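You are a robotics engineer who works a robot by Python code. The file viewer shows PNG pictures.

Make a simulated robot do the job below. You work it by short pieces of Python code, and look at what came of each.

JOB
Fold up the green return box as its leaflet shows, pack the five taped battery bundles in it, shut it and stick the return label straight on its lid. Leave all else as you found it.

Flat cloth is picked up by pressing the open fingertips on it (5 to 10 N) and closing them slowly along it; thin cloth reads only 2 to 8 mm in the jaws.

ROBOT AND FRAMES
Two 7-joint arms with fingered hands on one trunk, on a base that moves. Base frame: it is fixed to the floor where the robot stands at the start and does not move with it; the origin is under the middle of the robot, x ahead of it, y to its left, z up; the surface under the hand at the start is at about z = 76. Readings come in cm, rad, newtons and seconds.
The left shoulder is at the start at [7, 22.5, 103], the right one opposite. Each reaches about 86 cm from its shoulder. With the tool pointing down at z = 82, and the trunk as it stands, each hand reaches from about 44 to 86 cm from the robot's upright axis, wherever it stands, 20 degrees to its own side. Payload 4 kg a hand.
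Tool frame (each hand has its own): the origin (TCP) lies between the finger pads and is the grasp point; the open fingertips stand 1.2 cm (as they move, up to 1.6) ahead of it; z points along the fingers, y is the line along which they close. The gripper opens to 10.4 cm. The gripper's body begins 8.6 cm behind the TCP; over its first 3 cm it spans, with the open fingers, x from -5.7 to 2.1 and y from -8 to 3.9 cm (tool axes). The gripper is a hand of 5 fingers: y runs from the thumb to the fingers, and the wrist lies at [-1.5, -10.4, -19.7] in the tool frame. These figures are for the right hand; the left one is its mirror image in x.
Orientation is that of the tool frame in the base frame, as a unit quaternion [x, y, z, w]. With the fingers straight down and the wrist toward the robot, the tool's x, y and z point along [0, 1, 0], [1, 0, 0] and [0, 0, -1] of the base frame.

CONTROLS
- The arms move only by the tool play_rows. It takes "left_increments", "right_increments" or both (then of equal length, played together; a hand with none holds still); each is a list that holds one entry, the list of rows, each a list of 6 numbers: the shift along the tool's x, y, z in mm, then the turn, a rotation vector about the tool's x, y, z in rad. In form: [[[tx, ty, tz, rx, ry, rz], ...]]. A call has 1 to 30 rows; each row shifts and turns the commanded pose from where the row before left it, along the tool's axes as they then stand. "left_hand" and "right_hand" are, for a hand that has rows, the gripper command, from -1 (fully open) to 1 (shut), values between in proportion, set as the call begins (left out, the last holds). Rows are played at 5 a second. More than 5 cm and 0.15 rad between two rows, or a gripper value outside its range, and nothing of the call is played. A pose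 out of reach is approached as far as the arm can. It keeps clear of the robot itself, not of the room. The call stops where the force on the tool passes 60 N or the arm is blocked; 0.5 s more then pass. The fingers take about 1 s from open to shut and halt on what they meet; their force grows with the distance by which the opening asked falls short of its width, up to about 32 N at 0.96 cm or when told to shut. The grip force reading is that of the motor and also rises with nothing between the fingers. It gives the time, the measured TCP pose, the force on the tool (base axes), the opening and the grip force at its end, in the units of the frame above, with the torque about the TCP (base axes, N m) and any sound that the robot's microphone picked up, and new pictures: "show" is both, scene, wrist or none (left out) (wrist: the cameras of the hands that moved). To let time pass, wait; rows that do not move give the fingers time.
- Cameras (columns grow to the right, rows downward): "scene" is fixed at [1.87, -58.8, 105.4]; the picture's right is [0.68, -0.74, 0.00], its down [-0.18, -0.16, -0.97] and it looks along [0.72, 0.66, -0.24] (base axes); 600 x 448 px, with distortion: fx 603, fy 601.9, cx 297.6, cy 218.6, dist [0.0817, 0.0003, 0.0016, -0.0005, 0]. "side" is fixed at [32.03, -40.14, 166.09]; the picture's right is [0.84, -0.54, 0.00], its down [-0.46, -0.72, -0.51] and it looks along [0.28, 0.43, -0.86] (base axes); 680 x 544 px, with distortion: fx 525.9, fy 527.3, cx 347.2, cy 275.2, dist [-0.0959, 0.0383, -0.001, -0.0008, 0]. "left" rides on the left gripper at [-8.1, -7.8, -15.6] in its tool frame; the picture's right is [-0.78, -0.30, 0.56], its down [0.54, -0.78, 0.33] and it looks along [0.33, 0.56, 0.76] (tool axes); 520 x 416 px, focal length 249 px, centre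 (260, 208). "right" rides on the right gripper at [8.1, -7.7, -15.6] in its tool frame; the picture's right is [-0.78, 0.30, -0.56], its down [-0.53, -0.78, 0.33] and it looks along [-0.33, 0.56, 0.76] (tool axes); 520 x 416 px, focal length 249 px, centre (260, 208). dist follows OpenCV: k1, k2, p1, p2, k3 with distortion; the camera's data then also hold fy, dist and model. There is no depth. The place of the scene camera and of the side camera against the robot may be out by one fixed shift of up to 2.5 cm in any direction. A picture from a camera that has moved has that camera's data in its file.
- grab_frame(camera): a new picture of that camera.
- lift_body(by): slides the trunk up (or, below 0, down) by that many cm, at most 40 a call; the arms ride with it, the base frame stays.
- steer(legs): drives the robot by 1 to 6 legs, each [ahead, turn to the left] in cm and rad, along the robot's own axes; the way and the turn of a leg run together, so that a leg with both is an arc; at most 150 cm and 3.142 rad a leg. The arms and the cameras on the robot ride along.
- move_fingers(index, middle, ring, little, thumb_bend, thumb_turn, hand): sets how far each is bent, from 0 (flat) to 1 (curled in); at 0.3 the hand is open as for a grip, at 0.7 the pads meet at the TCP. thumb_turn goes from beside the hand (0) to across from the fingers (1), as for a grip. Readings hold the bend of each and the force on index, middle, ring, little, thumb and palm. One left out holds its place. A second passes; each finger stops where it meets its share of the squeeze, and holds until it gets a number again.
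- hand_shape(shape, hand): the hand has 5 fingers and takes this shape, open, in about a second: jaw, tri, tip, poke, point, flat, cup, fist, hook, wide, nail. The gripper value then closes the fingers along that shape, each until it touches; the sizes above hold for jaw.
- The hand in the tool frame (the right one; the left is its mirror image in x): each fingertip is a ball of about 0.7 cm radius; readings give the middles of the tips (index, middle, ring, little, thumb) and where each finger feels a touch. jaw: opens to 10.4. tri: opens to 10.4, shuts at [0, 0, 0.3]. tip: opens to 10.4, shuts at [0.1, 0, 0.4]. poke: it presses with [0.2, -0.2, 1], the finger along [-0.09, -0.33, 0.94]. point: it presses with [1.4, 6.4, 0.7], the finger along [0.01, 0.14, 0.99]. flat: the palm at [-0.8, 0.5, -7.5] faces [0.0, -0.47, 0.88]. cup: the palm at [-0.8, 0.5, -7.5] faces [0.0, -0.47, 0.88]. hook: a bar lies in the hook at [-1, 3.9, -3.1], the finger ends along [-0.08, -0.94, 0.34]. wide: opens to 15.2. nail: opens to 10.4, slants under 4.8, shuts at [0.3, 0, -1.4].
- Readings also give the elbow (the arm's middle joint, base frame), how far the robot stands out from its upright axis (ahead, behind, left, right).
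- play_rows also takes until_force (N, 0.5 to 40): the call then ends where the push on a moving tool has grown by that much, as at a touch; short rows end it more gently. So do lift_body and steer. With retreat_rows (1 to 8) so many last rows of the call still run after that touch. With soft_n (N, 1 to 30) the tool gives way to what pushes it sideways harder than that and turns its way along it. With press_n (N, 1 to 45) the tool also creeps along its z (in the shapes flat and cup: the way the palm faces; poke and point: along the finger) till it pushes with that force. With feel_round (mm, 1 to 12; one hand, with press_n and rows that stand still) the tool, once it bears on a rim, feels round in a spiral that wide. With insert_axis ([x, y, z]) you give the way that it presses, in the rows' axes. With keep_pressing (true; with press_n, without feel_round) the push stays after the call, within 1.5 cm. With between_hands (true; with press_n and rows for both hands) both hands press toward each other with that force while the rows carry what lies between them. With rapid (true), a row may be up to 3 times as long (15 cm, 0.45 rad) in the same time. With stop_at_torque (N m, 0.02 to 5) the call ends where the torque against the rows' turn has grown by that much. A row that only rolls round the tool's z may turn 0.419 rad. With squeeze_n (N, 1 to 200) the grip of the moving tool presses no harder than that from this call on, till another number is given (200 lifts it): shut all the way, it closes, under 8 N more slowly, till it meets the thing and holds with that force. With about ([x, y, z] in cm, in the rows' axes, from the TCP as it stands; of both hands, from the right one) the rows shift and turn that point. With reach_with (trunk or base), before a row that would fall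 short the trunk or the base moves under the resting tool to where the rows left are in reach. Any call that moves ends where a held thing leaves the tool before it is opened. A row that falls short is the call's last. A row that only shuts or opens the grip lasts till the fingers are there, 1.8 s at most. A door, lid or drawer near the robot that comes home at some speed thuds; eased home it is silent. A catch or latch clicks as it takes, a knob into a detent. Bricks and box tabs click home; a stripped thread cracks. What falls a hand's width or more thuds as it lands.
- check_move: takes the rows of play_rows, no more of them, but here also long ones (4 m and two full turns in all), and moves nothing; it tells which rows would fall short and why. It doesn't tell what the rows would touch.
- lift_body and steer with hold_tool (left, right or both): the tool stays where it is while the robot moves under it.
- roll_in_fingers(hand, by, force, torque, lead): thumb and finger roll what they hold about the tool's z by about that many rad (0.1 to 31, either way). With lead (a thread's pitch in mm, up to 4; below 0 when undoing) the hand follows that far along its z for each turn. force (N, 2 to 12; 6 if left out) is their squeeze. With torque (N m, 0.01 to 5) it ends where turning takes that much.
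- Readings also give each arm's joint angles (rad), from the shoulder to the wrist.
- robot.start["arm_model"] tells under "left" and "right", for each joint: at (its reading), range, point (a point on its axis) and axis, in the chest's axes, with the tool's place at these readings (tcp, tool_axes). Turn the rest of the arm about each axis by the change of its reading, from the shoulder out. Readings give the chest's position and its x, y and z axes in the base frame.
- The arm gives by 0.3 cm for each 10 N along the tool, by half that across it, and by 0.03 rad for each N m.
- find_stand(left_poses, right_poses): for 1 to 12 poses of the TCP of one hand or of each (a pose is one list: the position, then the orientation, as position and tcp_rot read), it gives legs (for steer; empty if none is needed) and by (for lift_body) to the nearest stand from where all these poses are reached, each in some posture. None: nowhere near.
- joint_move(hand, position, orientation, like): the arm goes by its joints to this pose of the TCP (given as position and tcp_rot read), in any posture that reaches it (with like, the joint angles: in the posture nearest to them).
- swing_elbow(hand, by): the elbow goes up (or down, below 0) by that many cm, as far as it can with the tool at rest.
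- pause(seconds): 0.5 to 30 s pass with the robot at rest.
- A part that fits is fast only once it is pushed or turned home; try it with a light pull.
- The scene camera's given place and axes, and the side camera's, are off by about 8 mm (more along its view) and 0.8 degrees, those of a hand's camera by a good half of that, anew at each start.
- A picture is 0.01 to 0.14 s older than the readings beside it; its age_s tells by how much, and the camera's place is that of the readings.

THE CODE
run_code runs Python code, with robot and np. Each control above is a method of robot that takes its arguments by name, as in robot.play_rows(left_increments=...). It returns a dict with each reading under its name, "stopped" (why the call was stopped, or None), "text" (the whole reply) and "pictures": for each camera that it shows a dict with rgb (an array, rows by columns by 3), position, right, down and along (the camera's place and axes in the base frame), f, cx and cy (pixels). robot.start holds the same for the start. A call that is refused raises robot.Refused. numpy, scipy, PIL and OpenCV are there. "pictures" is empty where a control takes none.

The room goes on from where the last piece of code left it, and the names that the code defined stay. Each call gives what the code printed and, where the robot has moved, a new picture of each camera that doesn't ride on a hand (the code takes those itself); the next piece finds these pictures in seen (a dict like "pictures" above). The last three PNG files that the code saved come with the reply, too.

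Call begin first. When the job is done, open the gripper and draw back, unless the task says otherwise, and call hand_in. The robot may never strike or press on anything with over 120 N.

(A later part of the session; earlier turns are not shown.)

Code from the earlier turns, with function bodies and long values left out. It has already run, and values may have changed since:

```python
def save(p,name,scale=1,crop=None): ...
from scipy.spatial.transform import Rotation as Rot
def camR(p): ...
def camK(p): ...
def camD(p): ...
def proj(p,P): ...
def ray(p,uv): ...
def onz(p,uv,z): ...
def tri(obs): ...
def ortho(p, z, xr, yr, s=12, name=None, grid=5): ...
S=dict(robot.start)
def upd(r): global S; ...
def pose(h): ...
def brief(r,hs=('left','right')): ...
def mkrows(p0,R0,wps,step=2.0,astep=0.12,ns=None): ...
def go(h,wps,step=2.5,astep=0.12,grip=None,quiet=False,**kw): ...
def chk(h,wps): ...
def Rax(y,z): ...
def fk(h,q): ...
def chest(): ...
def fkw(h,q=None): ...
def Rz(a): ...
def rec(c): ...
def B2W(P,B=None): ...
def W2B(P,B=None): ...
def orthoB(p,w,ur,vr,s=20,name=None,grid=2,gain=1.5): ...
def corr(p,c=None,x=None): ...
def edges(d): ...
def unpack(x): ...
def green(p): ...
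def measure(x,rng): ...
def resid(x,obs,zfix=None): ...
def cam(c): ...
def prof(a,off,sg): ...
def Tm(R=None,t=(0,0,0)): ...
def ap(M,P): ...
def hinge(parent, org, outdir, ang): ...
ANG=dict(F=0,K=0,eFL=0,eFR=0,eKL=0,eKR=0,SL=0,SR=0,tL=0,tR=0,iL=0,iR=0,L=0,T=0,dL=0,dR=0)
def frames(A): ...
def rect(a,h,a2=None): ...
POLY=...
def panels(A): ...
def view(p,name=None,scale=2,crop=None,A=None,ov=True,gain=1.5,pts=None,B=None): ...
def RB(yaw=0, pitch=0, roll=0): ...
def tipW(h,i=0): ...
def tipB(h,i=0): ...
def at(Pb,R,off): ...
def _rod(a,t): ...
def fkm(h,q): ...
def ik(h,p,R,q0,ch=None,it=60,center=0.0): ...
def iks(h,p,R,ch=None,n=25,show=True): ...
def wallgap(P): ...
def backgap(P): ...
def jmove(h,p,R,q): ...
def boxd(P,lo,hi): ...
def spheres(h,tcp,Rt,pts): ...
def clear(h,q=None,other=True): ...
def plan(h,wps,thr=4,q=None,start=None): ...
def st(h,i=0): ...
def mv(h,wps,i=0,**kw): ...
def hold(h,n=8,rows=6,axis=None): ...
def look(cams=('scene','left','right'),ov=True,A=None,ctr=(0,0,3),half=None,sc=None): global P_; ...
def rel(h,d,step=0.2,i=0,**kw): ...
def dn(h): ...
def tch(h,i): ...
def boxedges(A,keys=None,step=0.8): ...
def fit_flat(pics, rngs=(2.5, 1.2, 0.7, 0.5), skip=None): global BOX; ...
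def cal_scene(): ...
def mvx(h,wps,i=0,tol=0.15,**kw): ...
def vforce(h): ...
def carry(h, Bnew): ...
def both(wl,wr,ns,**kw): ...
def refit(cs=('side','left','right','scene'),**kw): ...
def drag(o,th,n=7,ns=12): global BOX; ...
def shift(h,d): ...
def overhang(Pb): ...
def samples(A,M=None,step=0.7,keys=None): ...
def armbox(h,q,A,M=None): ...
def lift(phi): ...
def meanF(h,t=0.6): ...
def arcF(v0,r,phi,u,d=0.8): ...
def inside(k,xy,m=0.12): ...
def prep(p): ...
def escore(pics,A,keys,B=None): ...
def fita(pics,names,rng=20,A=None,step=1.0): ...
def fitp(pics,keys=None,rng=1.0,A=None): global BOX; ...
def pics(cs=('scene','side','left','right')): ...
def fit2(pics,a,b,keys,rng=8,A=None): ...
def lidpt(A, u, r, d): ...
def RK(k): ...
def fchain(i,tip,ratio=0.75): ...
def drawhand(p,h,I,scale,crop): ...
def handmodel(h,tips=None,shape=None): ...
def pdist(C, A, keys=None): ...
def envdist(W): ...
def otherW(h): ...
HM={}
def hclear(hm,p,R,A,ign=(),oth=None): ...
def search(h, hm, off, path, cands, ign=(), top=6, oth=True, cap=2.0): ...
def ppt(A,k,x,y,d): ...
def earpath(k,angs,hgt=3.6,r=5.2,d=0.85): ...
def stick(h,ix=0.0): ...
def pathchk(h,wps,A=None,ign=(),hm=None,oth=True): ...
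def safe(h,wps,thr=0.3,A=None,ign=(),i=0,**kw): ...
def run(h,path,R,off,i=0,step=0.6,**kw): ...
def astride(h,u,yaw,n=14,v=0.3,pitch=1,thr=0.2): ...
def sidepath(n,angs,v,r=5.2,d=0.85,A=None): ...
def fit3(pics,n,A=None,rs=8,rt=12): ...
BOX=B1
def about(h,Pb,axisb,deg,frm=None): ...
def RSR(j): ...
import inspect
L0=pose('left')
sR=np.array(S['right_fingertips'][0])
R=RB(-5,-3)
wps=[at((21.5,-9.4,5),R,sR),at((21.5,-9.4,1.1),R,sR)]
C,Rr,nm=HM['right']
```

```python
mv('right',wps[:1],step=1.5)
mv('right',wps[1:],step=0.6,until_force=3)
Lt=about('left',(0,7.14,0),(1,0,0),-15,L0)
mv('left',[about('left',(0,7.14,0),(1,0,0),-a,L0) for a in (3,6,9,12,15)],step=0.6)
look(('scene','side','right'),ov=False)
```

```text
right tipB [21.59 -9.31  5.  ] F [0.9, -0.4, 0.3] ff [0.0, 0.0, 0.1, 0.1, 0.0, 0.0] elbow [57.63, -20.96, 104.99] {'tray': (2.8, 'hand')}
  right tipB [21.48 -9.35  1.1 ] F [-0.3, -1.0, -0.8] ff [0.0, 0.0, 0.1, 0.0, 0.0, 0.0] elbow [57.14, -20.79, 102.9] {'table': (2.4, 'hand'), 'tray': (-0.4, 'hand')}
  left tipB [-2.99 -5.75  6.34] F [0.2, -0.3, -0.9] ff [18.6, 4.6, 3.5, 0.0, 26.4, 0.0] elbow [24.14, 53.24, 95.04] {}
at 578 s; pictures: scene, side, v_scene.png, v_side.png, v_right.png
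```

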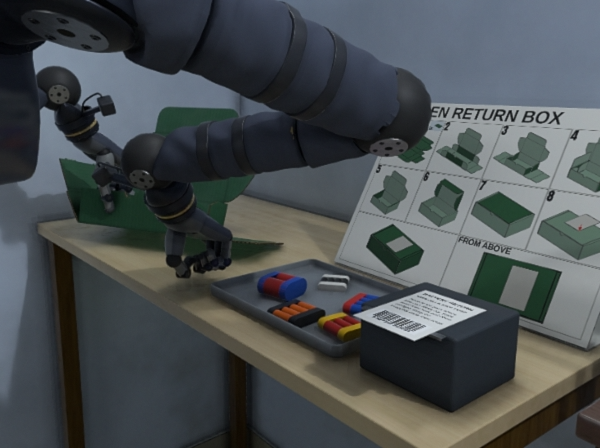

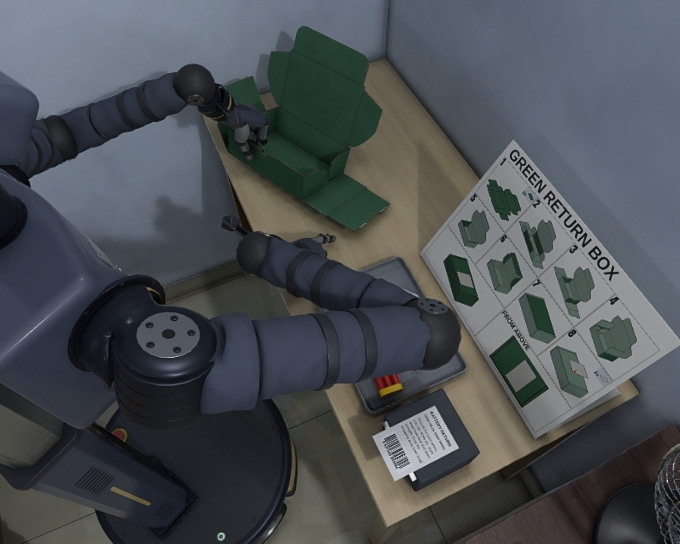

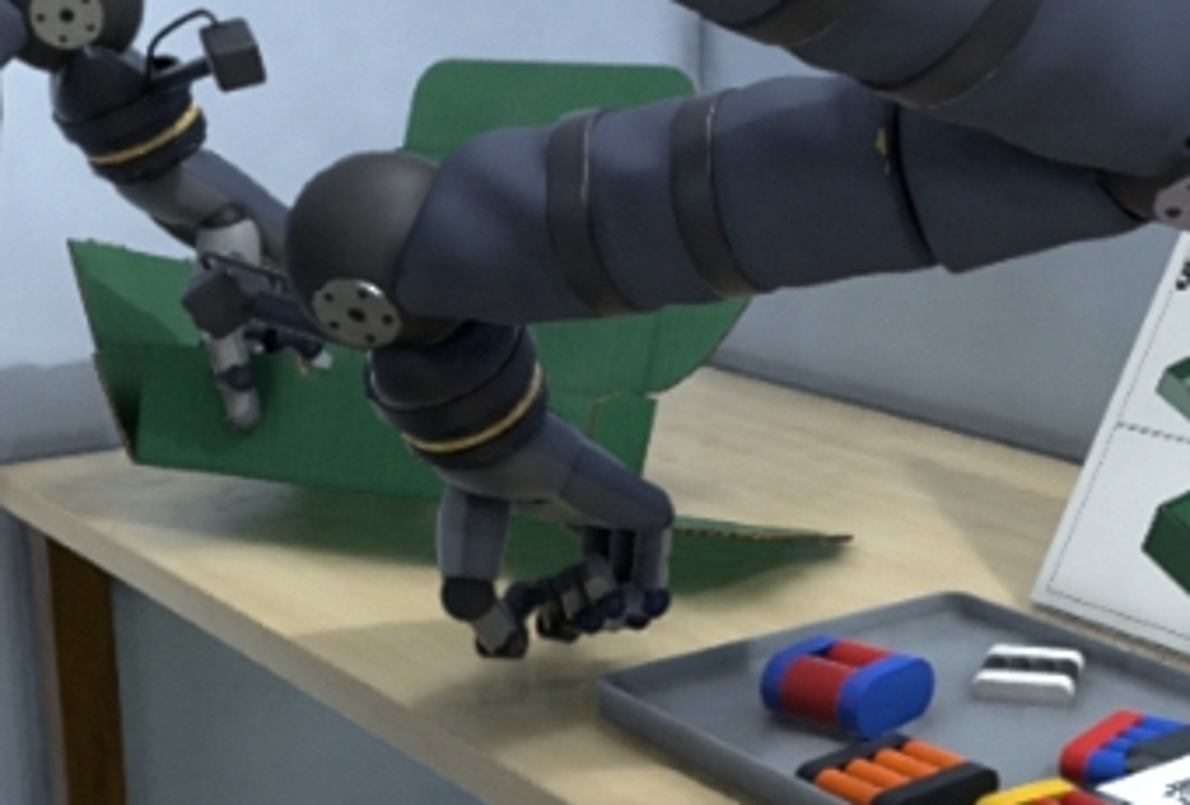

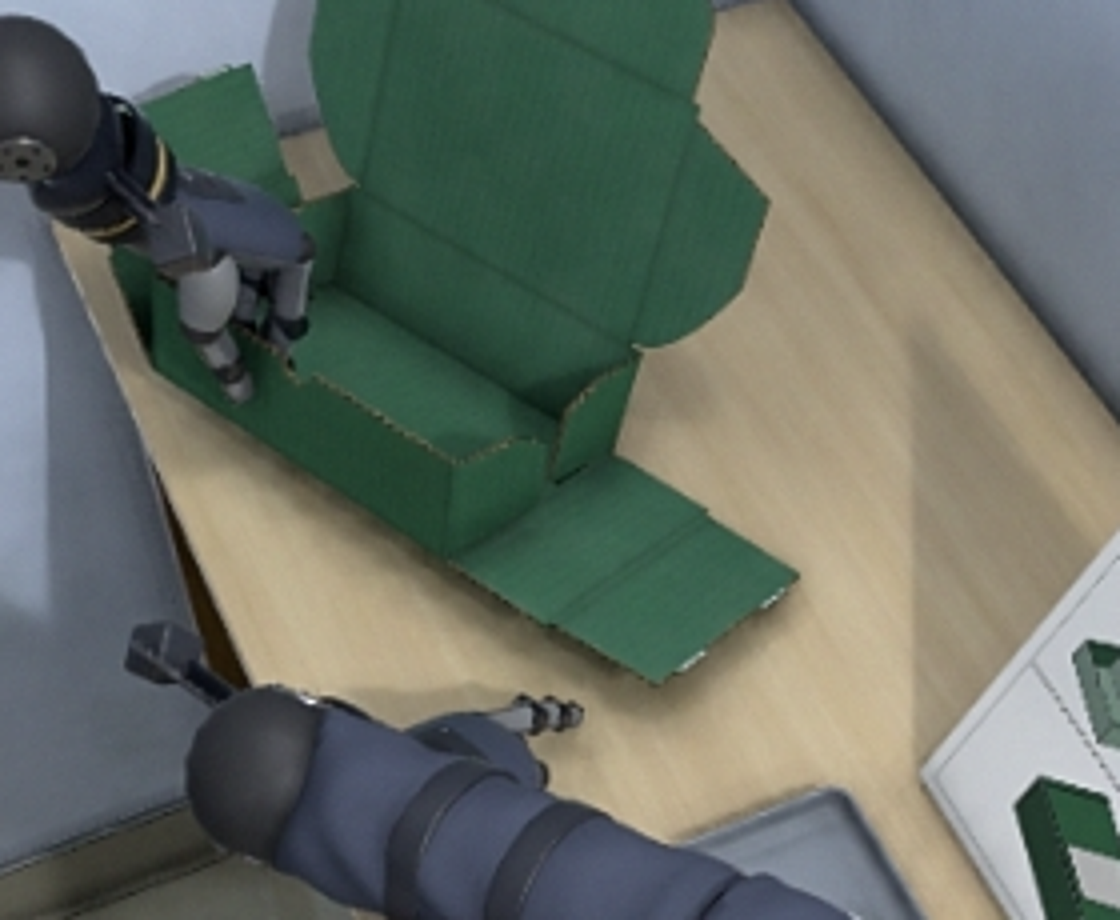

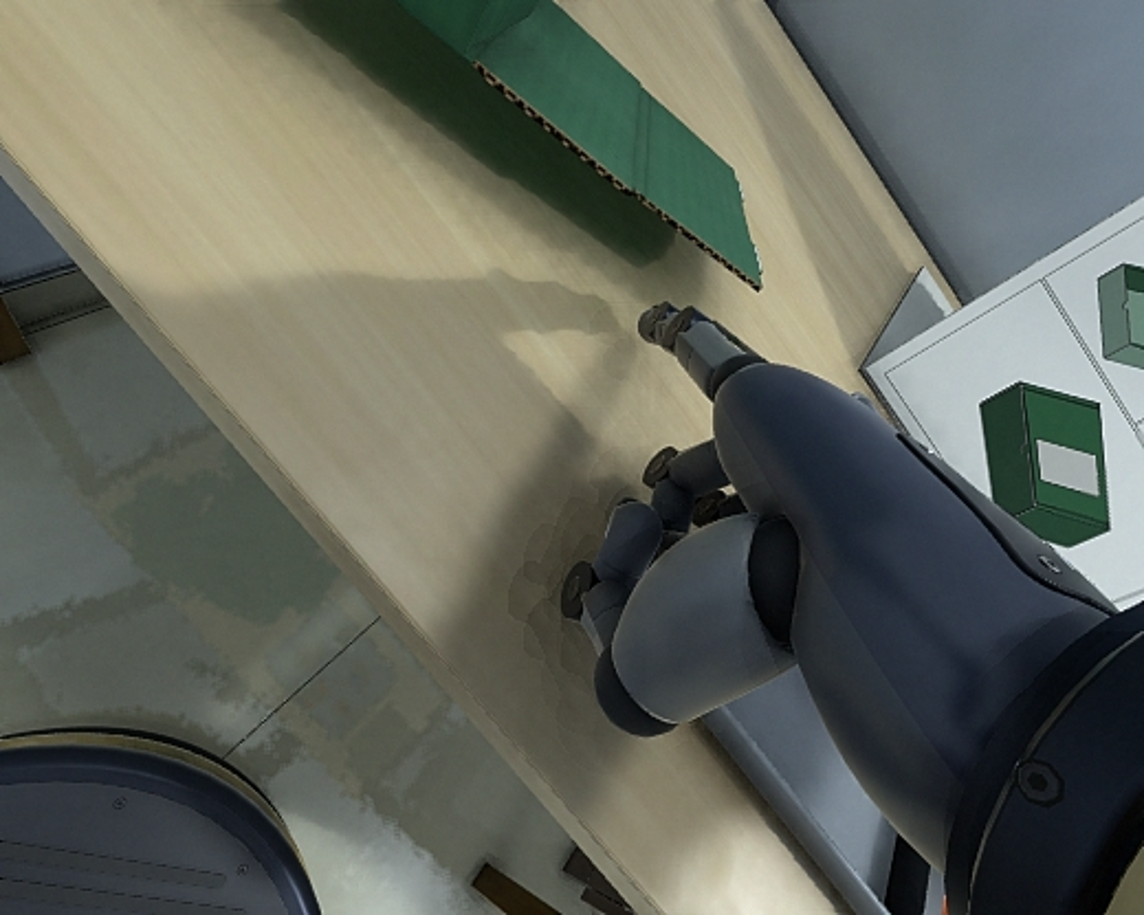

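```python
C,Rr,nm=HM['right']
for pt in (-3,5,10,15,20,25,30,35):
    R=RB(-5,pt); W=R.apply(C-sR); k=np.argmin(W[:,2]-Rr); 
    ix=[W[nm==n][0] for n in ('ixD','ixM','ixP')]
    print(pt,'min tip w %.1f'%(-(W[k,2]-Rr[k])+0.2),nm[k],[ (round(float(-np.linalg.norm(x[:2])),1),round(float(x[2]),1)) for x in ix])
# measured corner of the panel
p=P_['right']; q=P_['side']
```

```text
-3 min tip w 0.9 ixD [(-0.9, 1.5), (-2.6, 3.2), (-6.1, 5.2)]
5 min tip w 1.9 thP [(-1.1, 1.3), (-3.0, 2.8), (-6.8, 4.3)]
10 min tip w 2.8 thP [(-1.2, 1.2), (-3.2, 2.5), (-7.1, 3.7)]
15 min tip w 3.8 thP [(-1.3, 1.1), (-3.4, 2.2), (-7.4, 3.1)]
20 min tip w 4.7 thP [(-1.4, 1.0), (-3.6, 1.9), (-7.7, 2.4)]
25 min tip w 5.6 thP [(-1.5, 0.9), (-3.8, 1.6), (-7.9, 1.7)]
30 min tip w 6.5 thP [(-1.5, 0.7), (-3.9, 1.2), (-8.0, 1.1)]
35 min tip w 7.3 thP [(-1.6, 0.6), (-4.0, 0.9), (-8.0, 0.4)]
at 578 s; pictures: none, as the robot has not moved
```

```python
def tiltP(Pb,phi):
    Q=Rot.from_euler('x',-np.radians(phi)); c=np.array([0,7.14,0.]); return c+Q.apply(np.array(Pb,float)-c)
def untilt(Pb,phi): return tiltP(Pb,-phi)
def contact_pose(a,phi,R,v=-4.3,r=9.8,h='right',off=None,key='SR',A=None,half=6.9):
    off=sR if off is None else off
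    A=dict(A or ANG); A[key]=a; M=frames(A)[key]; s=1 if key[-1]=='R' else -1
    d=0.8
    C,Rr,nm=HM[h]
    for it in range(3):
        Pb=tiltP(ap(M,[-s*v,r,-d]),phi); p,_=at(Pb,R,off)
        L=(untilt(W2B(p+R.apply(C)),phi)-M[:3,3])@M[:3,:3]
        m=np.char.startswith(nm,'ix')
        ex=np.clip(np.abs(L[:,0])-half,0,None); ok=m&(ex<Rr)
        z=(L[ok,2]+np.sqrt(Rr[ok]**2-ex[ok]**2)).max()+0.08
        d+=z
    return at(tiltP(ap(M,[-s*v,r,-d]),phi),R,off),d
seq=[(3,20,-5,6),(8,20,-3,11),(14,20,0,16),(20,20,3,21),(26,18,6,25),(32,14,9,28),(38,10,12,30),(45,5,15,32),(52,0,18,33),(60,0,20,33),(70,0,22,33),(80,0,24,33),(88,0,25,33),(93,0,25,33)]
q=np.array(S['right_joint angles']); WR=[];WL=[]
for a,phi,yw,pt in seq:
    R=RB(yw,pt); (p,_),d=contact_pose(a,phi,R); Lp=about('left',(0,7.14,0),(1,0,0),-phi,L0)
    q,e,m,pts=ik('right',p,R,q,center=0.3,it=30)
    Cl,Rl,_=HM['left']; o=(Lp[0]+Lp[1].apply(Cl),Rl)
    cl=[c for c in hclear(HM['right'],p,R,ANG,(),o) if c[1] in('table','tray','other','F')]
    Cs,Rs,_=spheres('right',*fkw('right',q)); env={k:round(float((dd[:6]-Rs[:6]).min()),1) for k,dd in envdist(Cs).items() if (dd[:6]-Rs[:6]).min()<5}
    print(a,phi,'d %.1f'%d,np.round(W2B(p+R.apply(sR)),1),'m %.2f e %.2f'%(m,e),cl,env); WR.append((p,R)); WL.append(Lp)
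```

```text
3 20 d 2.1 [21.2 -4.2  2.4] m 0.45 e 0.00 [(0.66, 'table', 'thP'), (2.5, 'tray', 'litM'), (9.19, 'F', 'ixP'), (14.81, 'other', 'cam')] {}
8 20 d 1.8 [21.2 -3.8  3.4] m 0.43 e 0.00 [(0.75, 'table', 'thP'), (2.36, 'tray', 'litM'), (9.38, 'F', 'ixP'), (16.13, 'other', 'cam')] {'disp': 4.8}
14 20 d 1.5 [21.2 -3.3  4.7] m 0.42 e 0.00 [(1.05, 'table', 'thP'), (2.41, 'tray', 'litM'), (9.5, 'F', 'ixP'), (17.46, 'other', 'cam')] {'disp': 3.0}
20 20 d 1.2 [20.9 -2.9  5.9] m 0.43 e 0.00 [(1.34, 'table', 'thP'), (2.62, 'tray', 'litM'), (9.55, 'F', 'ixP'), (18.7, 'other', 'cam')] {'disp': 1.5}
26 18 d 1.1 [20.6 -2.7  6.6] m 0.44 e 0.00 [(1.31, 'table', 'thP'), (2.63, 'tray', 'litM'), (9.46, 'F', 'ixM'), (19.09, 'other', 'cam')] {'disp': 0.5}
32 14 d 1.1 [20.2 -2.9  6.9] m 0.45 e 0.00 [(1.05, 'table', 'thP'), (2.49, 'tray', 'litM'), (9.16, 'F', 'ixM'), (18.65, 'other', 'cam')] {'disp': -0.3}
38 10 d 1.0 [19.6 -3.2  7.1] m 0.46 e 0.00 [(0.92, 'table', 'thP'), (2.51, 'tray', 'litM'), (8.71, 'F', 'ixM'), (17.98, 'other', 'cam')] {'disp': -0.8}
45 5 d 0.9 [18.9 -3.7  7.2] m 0.47 e 0.00 [(0.68, 'table', 'thP'), (2.64, 'tray', 'litM'), (7.94, 'F', 'ixM'), (16.97, 'other', 'cam')] {'tray': 4.7, 'disp': -1.3}
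52 0 d 0.8 [18.  -4.3  7.1] m 0.48 e 0.00 [(0.47, 'table', 'thP'), (2.69, 'tray', 'flange'), (6.97, 'F', 'ixD'), (15.84, 'other', 'cam')] {'tray': 4.4, 'disp': -1.6}
60 0 d 0.8 [16.9 -4.3  8. ] m 0.47 e 0.00 [(1.36, 'table', 'thP'), (3.73, 'tray', 'flange'), (6.13, 'F', 'ixD'), (15.21, 'other', 'cam')] {'tray': 4.8, 'disp': -1.7}
70 0 d 0.8 [15.4 -4.3  8.9] m 0.46 e 0.00 [(2.21, 'table', 'thP'), (4.82, 'tray', 'flange'), (5.21, 'F', 'ixD'), (14.33, 'other', 'cam')] {'disp': -2.0}
80 0 d 0.8 [13.7 -4.3  9.4] m 0.47 e 0.00 [(2.78, 'table', 'thP'), (4.45, 'F', 'ixD'), (5.63, 'tray', 'flange'), (13.46, 'other', 'cam')] {'disp': -2.3}
88 0 d 0.8 [12.4 -4.3  9.7] m 0.47 e 0.00 [(3.03, 'table', 'thP'), (3.97, 'F', 'ixD'), (6.23, 'tray', 'flange'), (12.64, 'other', 'cam')] {'disp': -2.8}
93 0 d 0.8 [11.5 -4.3  9.7] m 0.48 e 0.00 [(3.09, 'table', 'thP'), (3.72, 'F', 'ixM'), (6.56, 'tray', 'flange'), (12.0, 'other', 'cam')] {'disp': -3.5}
at 578 s; pictures: none, as the robot has not moved
```

```python
print([ (j['range']) for j in robot.start['arm_model']['right']['joints']] if 'joints' in robot.start['arm_model']['right'] else robot.start['arm_model']['right'])
q=np.array(S['right_joint angles'])
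for w in WR:
    q,e,m,pts=ik('right',*w,q,center=0.0,it=30); print(np.round(q,2),np.round(pts[3],1))
```

```text
{'at': [1.6242, 0.68068, -0.91979, 2.15321, 1.30324, -2.0101, 1.26257], 'range': [[-1.15192, 2.96706], [-0.40143, 2.56563], [-2.56563, 2.56563], [0.03491, 2.51327], [-2.86234, 2.86234], [-2.00713, 2.00713], [-3.00197, 3.00197]], 'point': [[6.99, -15.52, 0.01], [6.99, -22.52, 0.0], [14.67, -28.75, 0.42], [33.53, -42.05, 2.64], [34.98, -33.86, 8.41], [34.21, -15.68, 19.06], [37.52, -15.68, 14.66]], 'axis': [[0.0, -1.0, -0.0001], [0.0536, 0.0001, -0.9986], [0.776, -0.6293, 0.0415], [-0.4234, -0.471, 0.7739], [-0.0366, 0.8624, 0.5049], [0.761, -0.3034, 0.5734], [0.6018, 0.0, -0.7987]], 'slides': [False, False, False, False, False, False, False], 'tcp': [44.65, -14.18, -0.67], 'tool_axes': [[0.0001, 1.0, 0.0001], [1.0, -0.0001, -0.0001], [-0.0001, 0.0001, -1.0]]}
[ 1.17  0.58 -1.86  2.07  0.27 -1.47  1.85] [ 57.5 -19.5 102.9]
[ 1.17  0.6  -1.9   2.08  0.15 -1.47  1.86] [ 57.3 -20.1 102.9]
[ 1.17  0.63 -1.93  2.09  0.03 -1.43  1.87] [ 57.2 -20.9 103.1]
[ 1.17  0.65 -1.97  2.09 -0.09 -1.39  1.88] [ 57.  -21.7 103.2]
[ 1.17  0.67 -2.    2.08 -0.21 -1.35  1.9 ] [ 56.8 -22.4 103.1]
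[ 1.16  0.69 -2.02  2.06 -0.31 -1.3   1.92] [ 56.5 -23.  103. ]
[ 1.16  0.7  -2.04  2.05 -0.38 -1.25  1.93] [ 56.4 -23.5 103.1]
[ 1.15  0.71 -2.06  2.04 -0.46 -1.21  1.95] [ 56.2 -23.7 102.9]
[ 1.15  0.71 -2.08  2.03 -0.52 -1.17  1.97] [ 56.1 -23.9 102.9]
[ 1.17  0.71 -2.08  2.04 -0.5  -1.14  1.95] [ 56.4 -23.7 103.5]
[ 1.2   0.69 -2.07  2.05 -0.48 -1.12  1.93] [ 56.8 -23.1 103.9]
[ 1.22  0.67 -2.07  2.05 -0.46 -1.1   1.92] [ 57.2 -22.3 104.2]
[ 1.22  0.64 -2.06  2.04 -0.44 -1.09  1.9 ] [ 57.5 -21.3 104.2]
[ 1.22  0.61 -2.05  2.03 -0.43 -1.11  1.9 ] [ 57.6 -20.5 104. ]
at 578 s; pictures: none, as the robot has not moved
```

```python
mv('left',[about('left',(0,7.14,0),(1,0,0),-a,L0) for a in (17.5,20)],step=0.6)
R=RB(-5,5)
mv('right',[at((21.2,-9.0,2.3),R,sR),at((21.2,-5.0,2.3),R,sR)],step=0.6,until_force=4)
look(('scene','side','right'),ov=False)
```

```text
left tipB [-3.19 -5.01  7.65] F [-0.9, 0.2, 1.0] ff [18.4, 4.6, 3.5, 0.0, 26.5, 0.0] elbow [25.95, 53.18, 95.85] {}
  right tipB [21.08 -4.91  2.34] F [-0.3, 0.7, 0.2] ff [0.1, 0.0, 0.0, 0.0, 0.0, 0.0] elbow [57.73, -19.21, 103.15] {'table': (2.3, 'hand'), 'tray': (1.1, 'hand')}
at 581 s; pictures: scene, side, v_scene.png, v_side.png, v_right.png
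```

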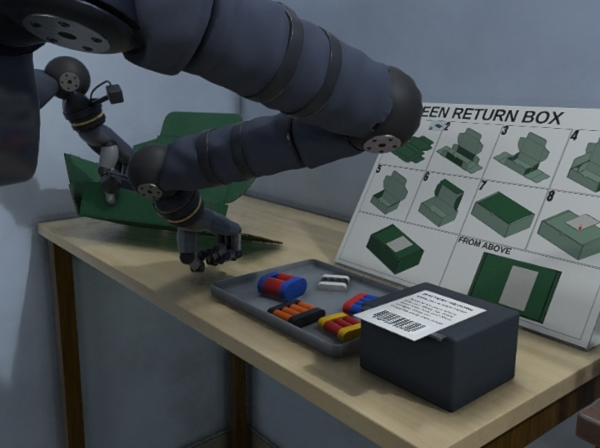

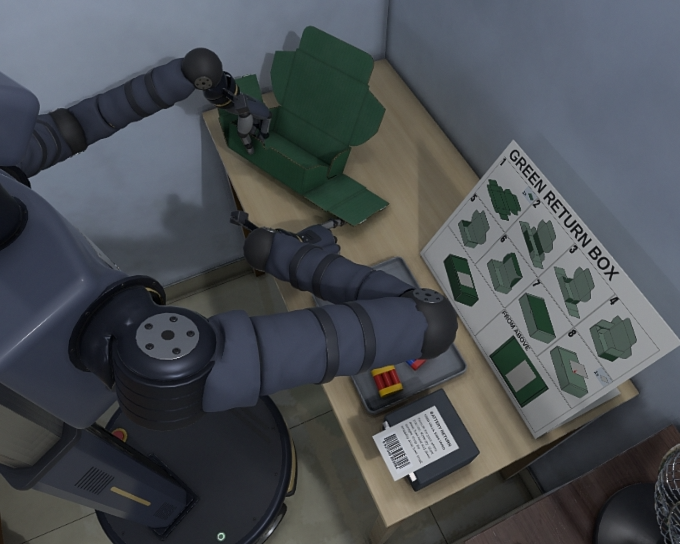

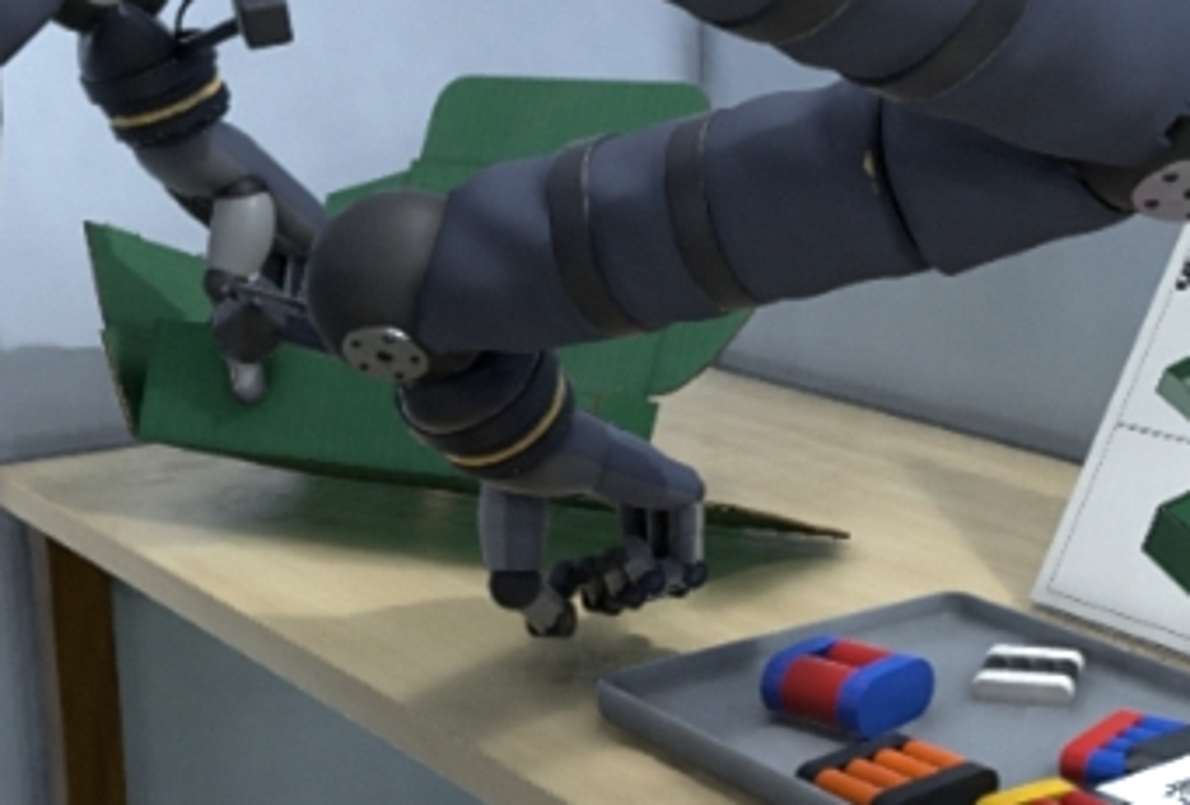

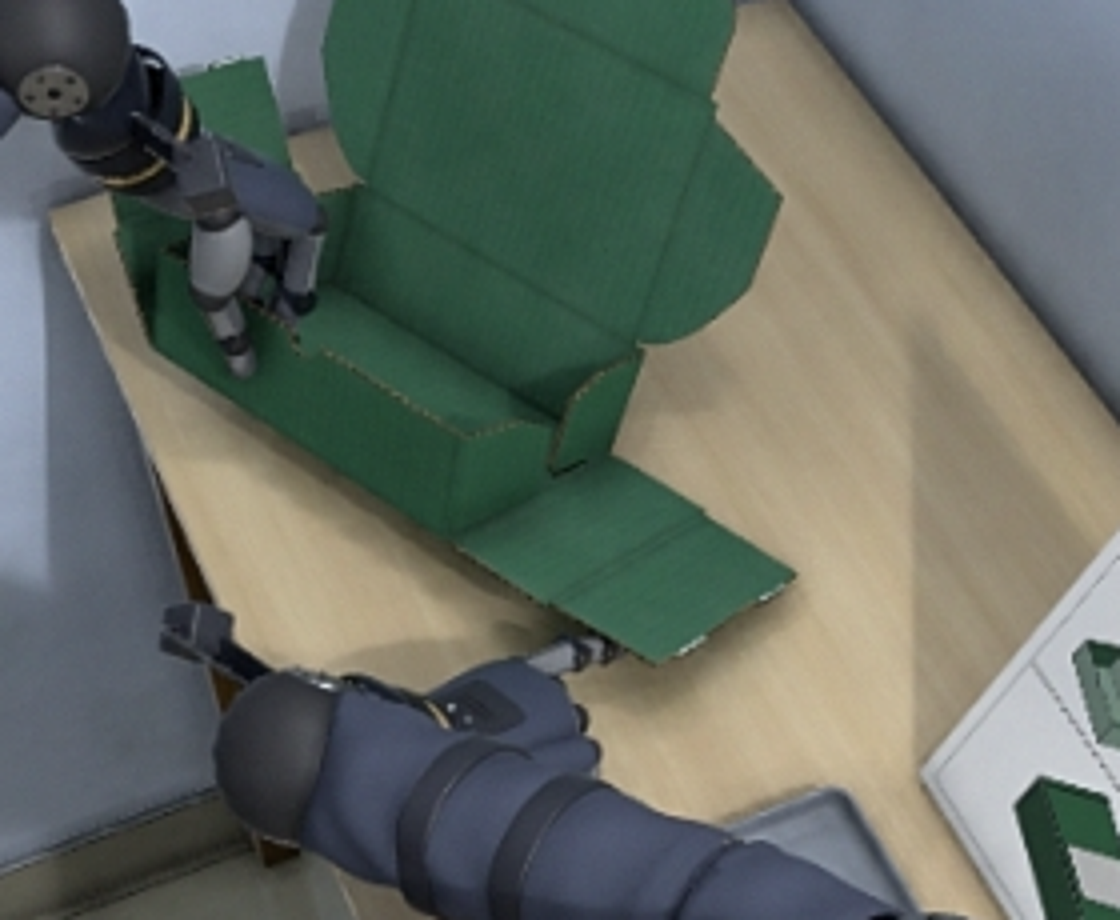

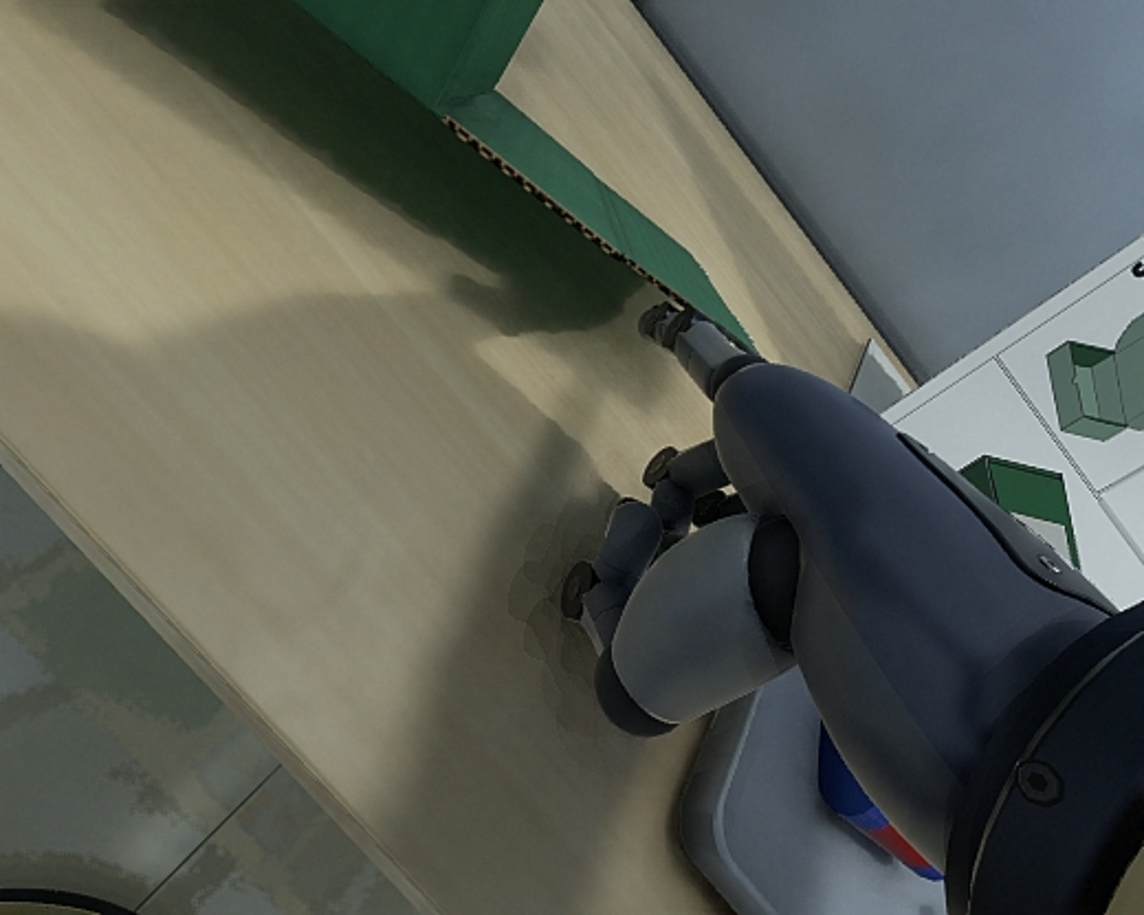

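```python
r=both(WL[:5],WR[:5],ns=[3,3,3,3,3]); st('right'); st('left')
look(('scene','side','right'),ov=False)
```

```text
right tipB [21.09 -2.87  6.8 ] F [-0.7, -0.5, -1.3] ff [0.9, 0.0, 0.0, 0.0, 0.1, 0.0] elbow [56.77, -22.56, 103.18] {'table': (2.7, 'hand'), 'tray': (0.5, 'hand')}
  left tipB [-3.34 -5.29  6.84] F [0.4, -0.5, 1.6] ff [18.6, 4.1, 2.7, 0.0, 25.5, 0.1] elbow [25.28, 53.36, 95.42] {}
at 584 s; pictures: scene, side, v_scene.png, v_side.png, v_right.png
```

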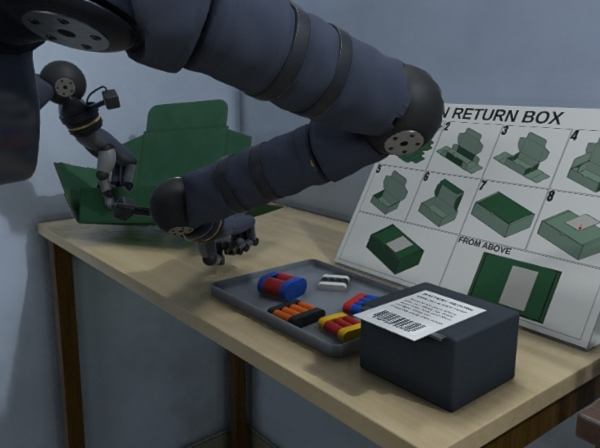

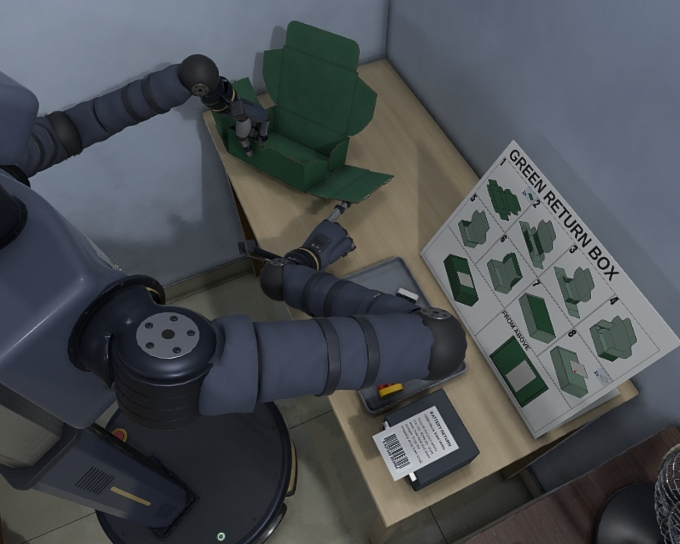

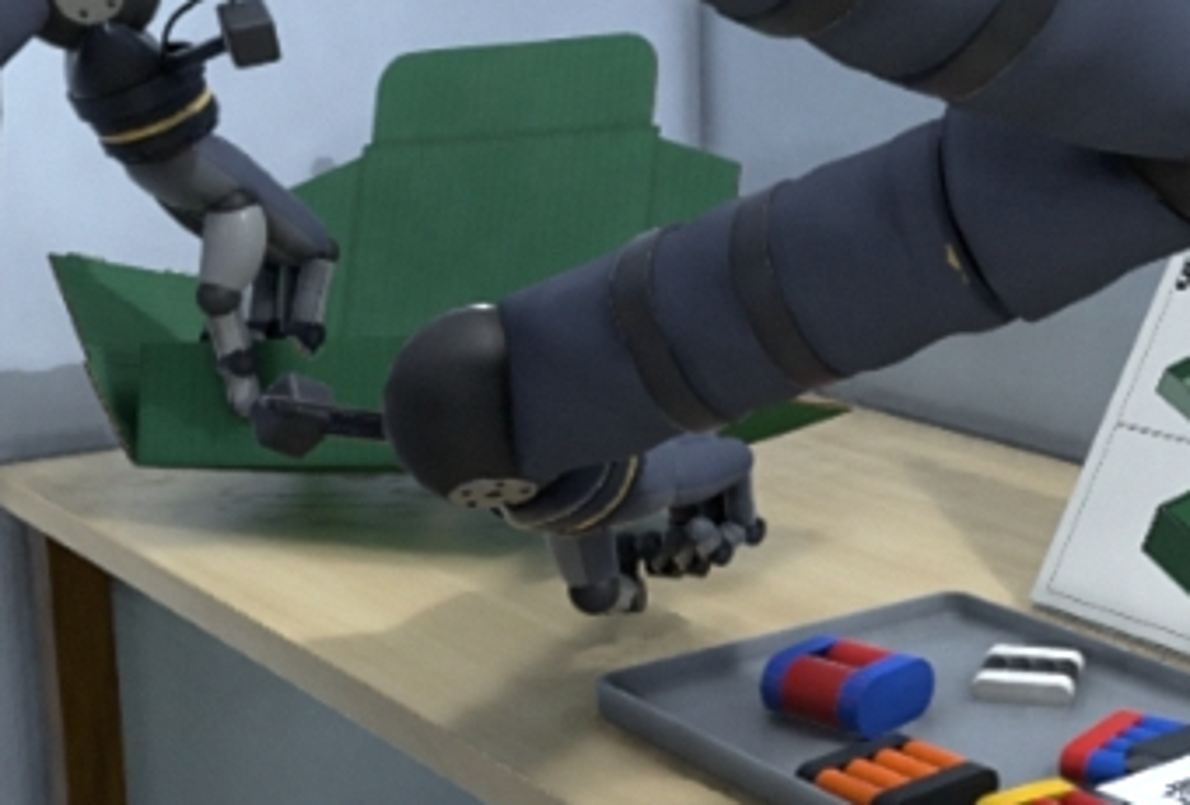

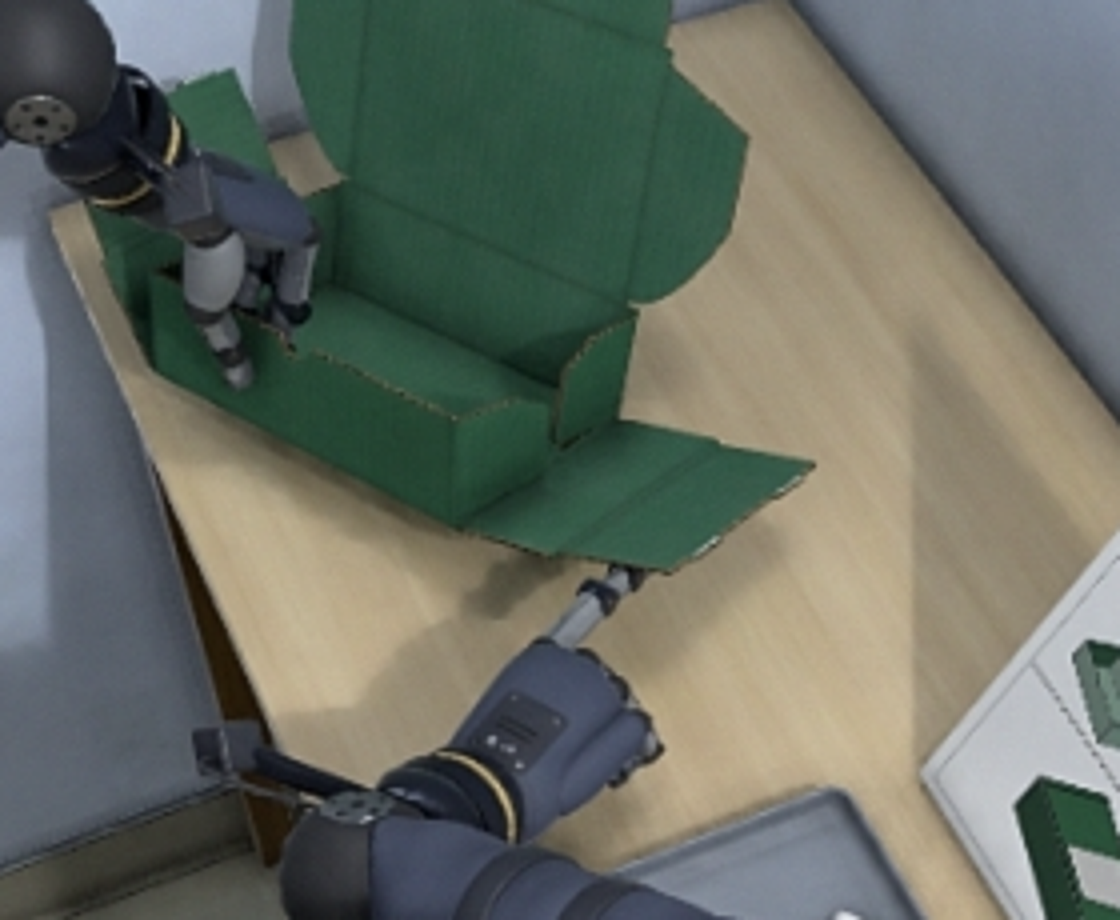

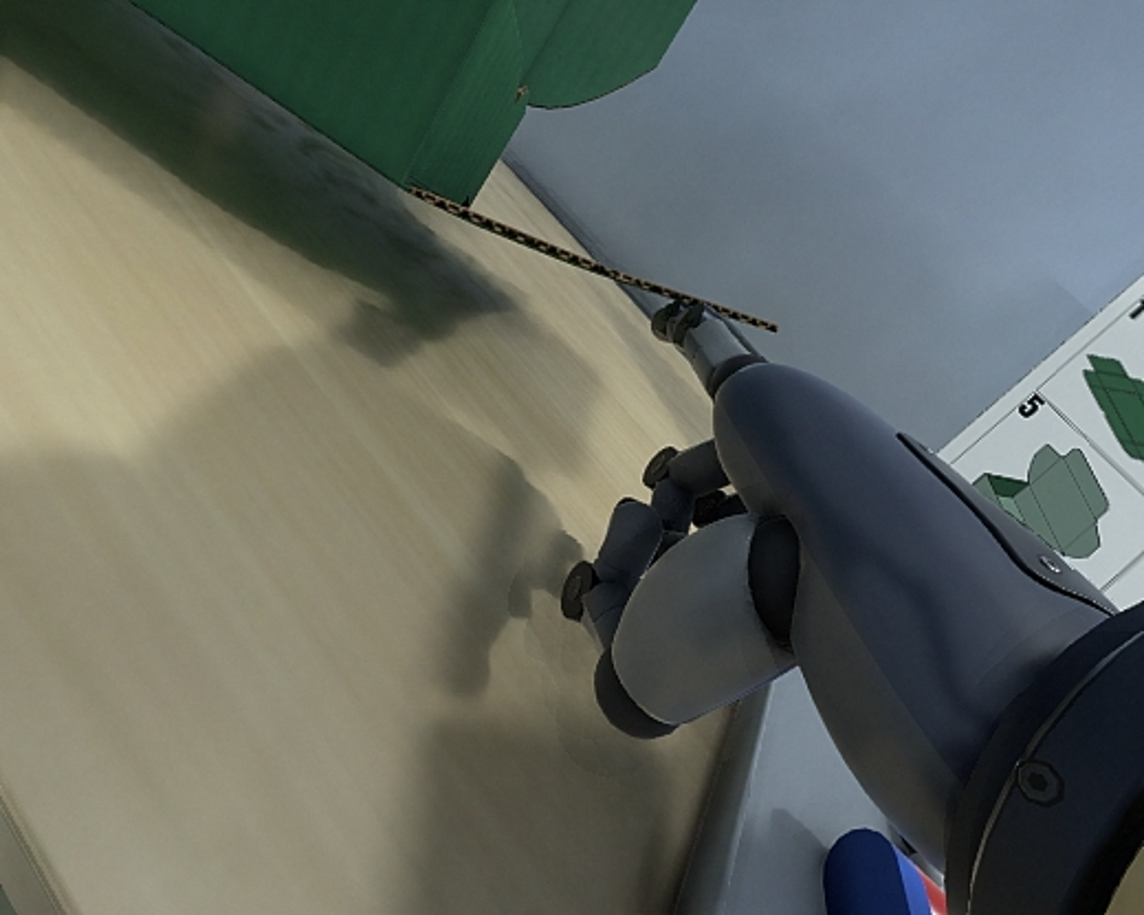

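```python
seq=[(31,15,9,28,-4.1),(37,11,12,31,-3.9),(44,6,15,33,-3.7)]
WR2=[];WL2=[]
for a,phi,yw,pt,v in seq:
    R=RB(yw,pt); (p,_),d=contact_pose(a,phi,R,v=v); Lp=about('left',(0,7.14,0),(1,0,0),-phi,L0)
    print([c for c in hclear(HM['right'],p,R,ANG) if c[1] in('table','tray')]); WR2.append((p,R)); WL2.append(Lp)
r=both(WL2,WR2,ns=[4,4,4]); st('right'); st('left')
look(('scene','side','right'),ov=False)
```

```text
[(1.03, 'table', 'thP'), (2.5, 'tray', 'litM')]
[(0.73, 'table', 'thP'), (2.51, 'tray', 'litM')]
[(0.52, 'table', 'thP'), (2.73, 'tray', 'litM')]
  right tipB [18.14 -3.04  8.21] F [0.7, -2.3, -1.0] ff [1.9, 0.0, 0.0, 0.1, 0.0, 0.0] elbow [56.68, -23.4, 103.22] {'table': (1.7, 'hand'), 'tray': (-0.4, 'hand')}
  left tipB [-3.25 -6.6   4.4 ] F [-1.0, 2.8, 3.0] ff [19.8, 4.0, 2.5, 0.0, 26.8, 0.0] elbow [20.38, 53.76, 93.37] {}
at 587 s; pictures: scene, side, v_scene.png, v_side.png, v_right.png
```

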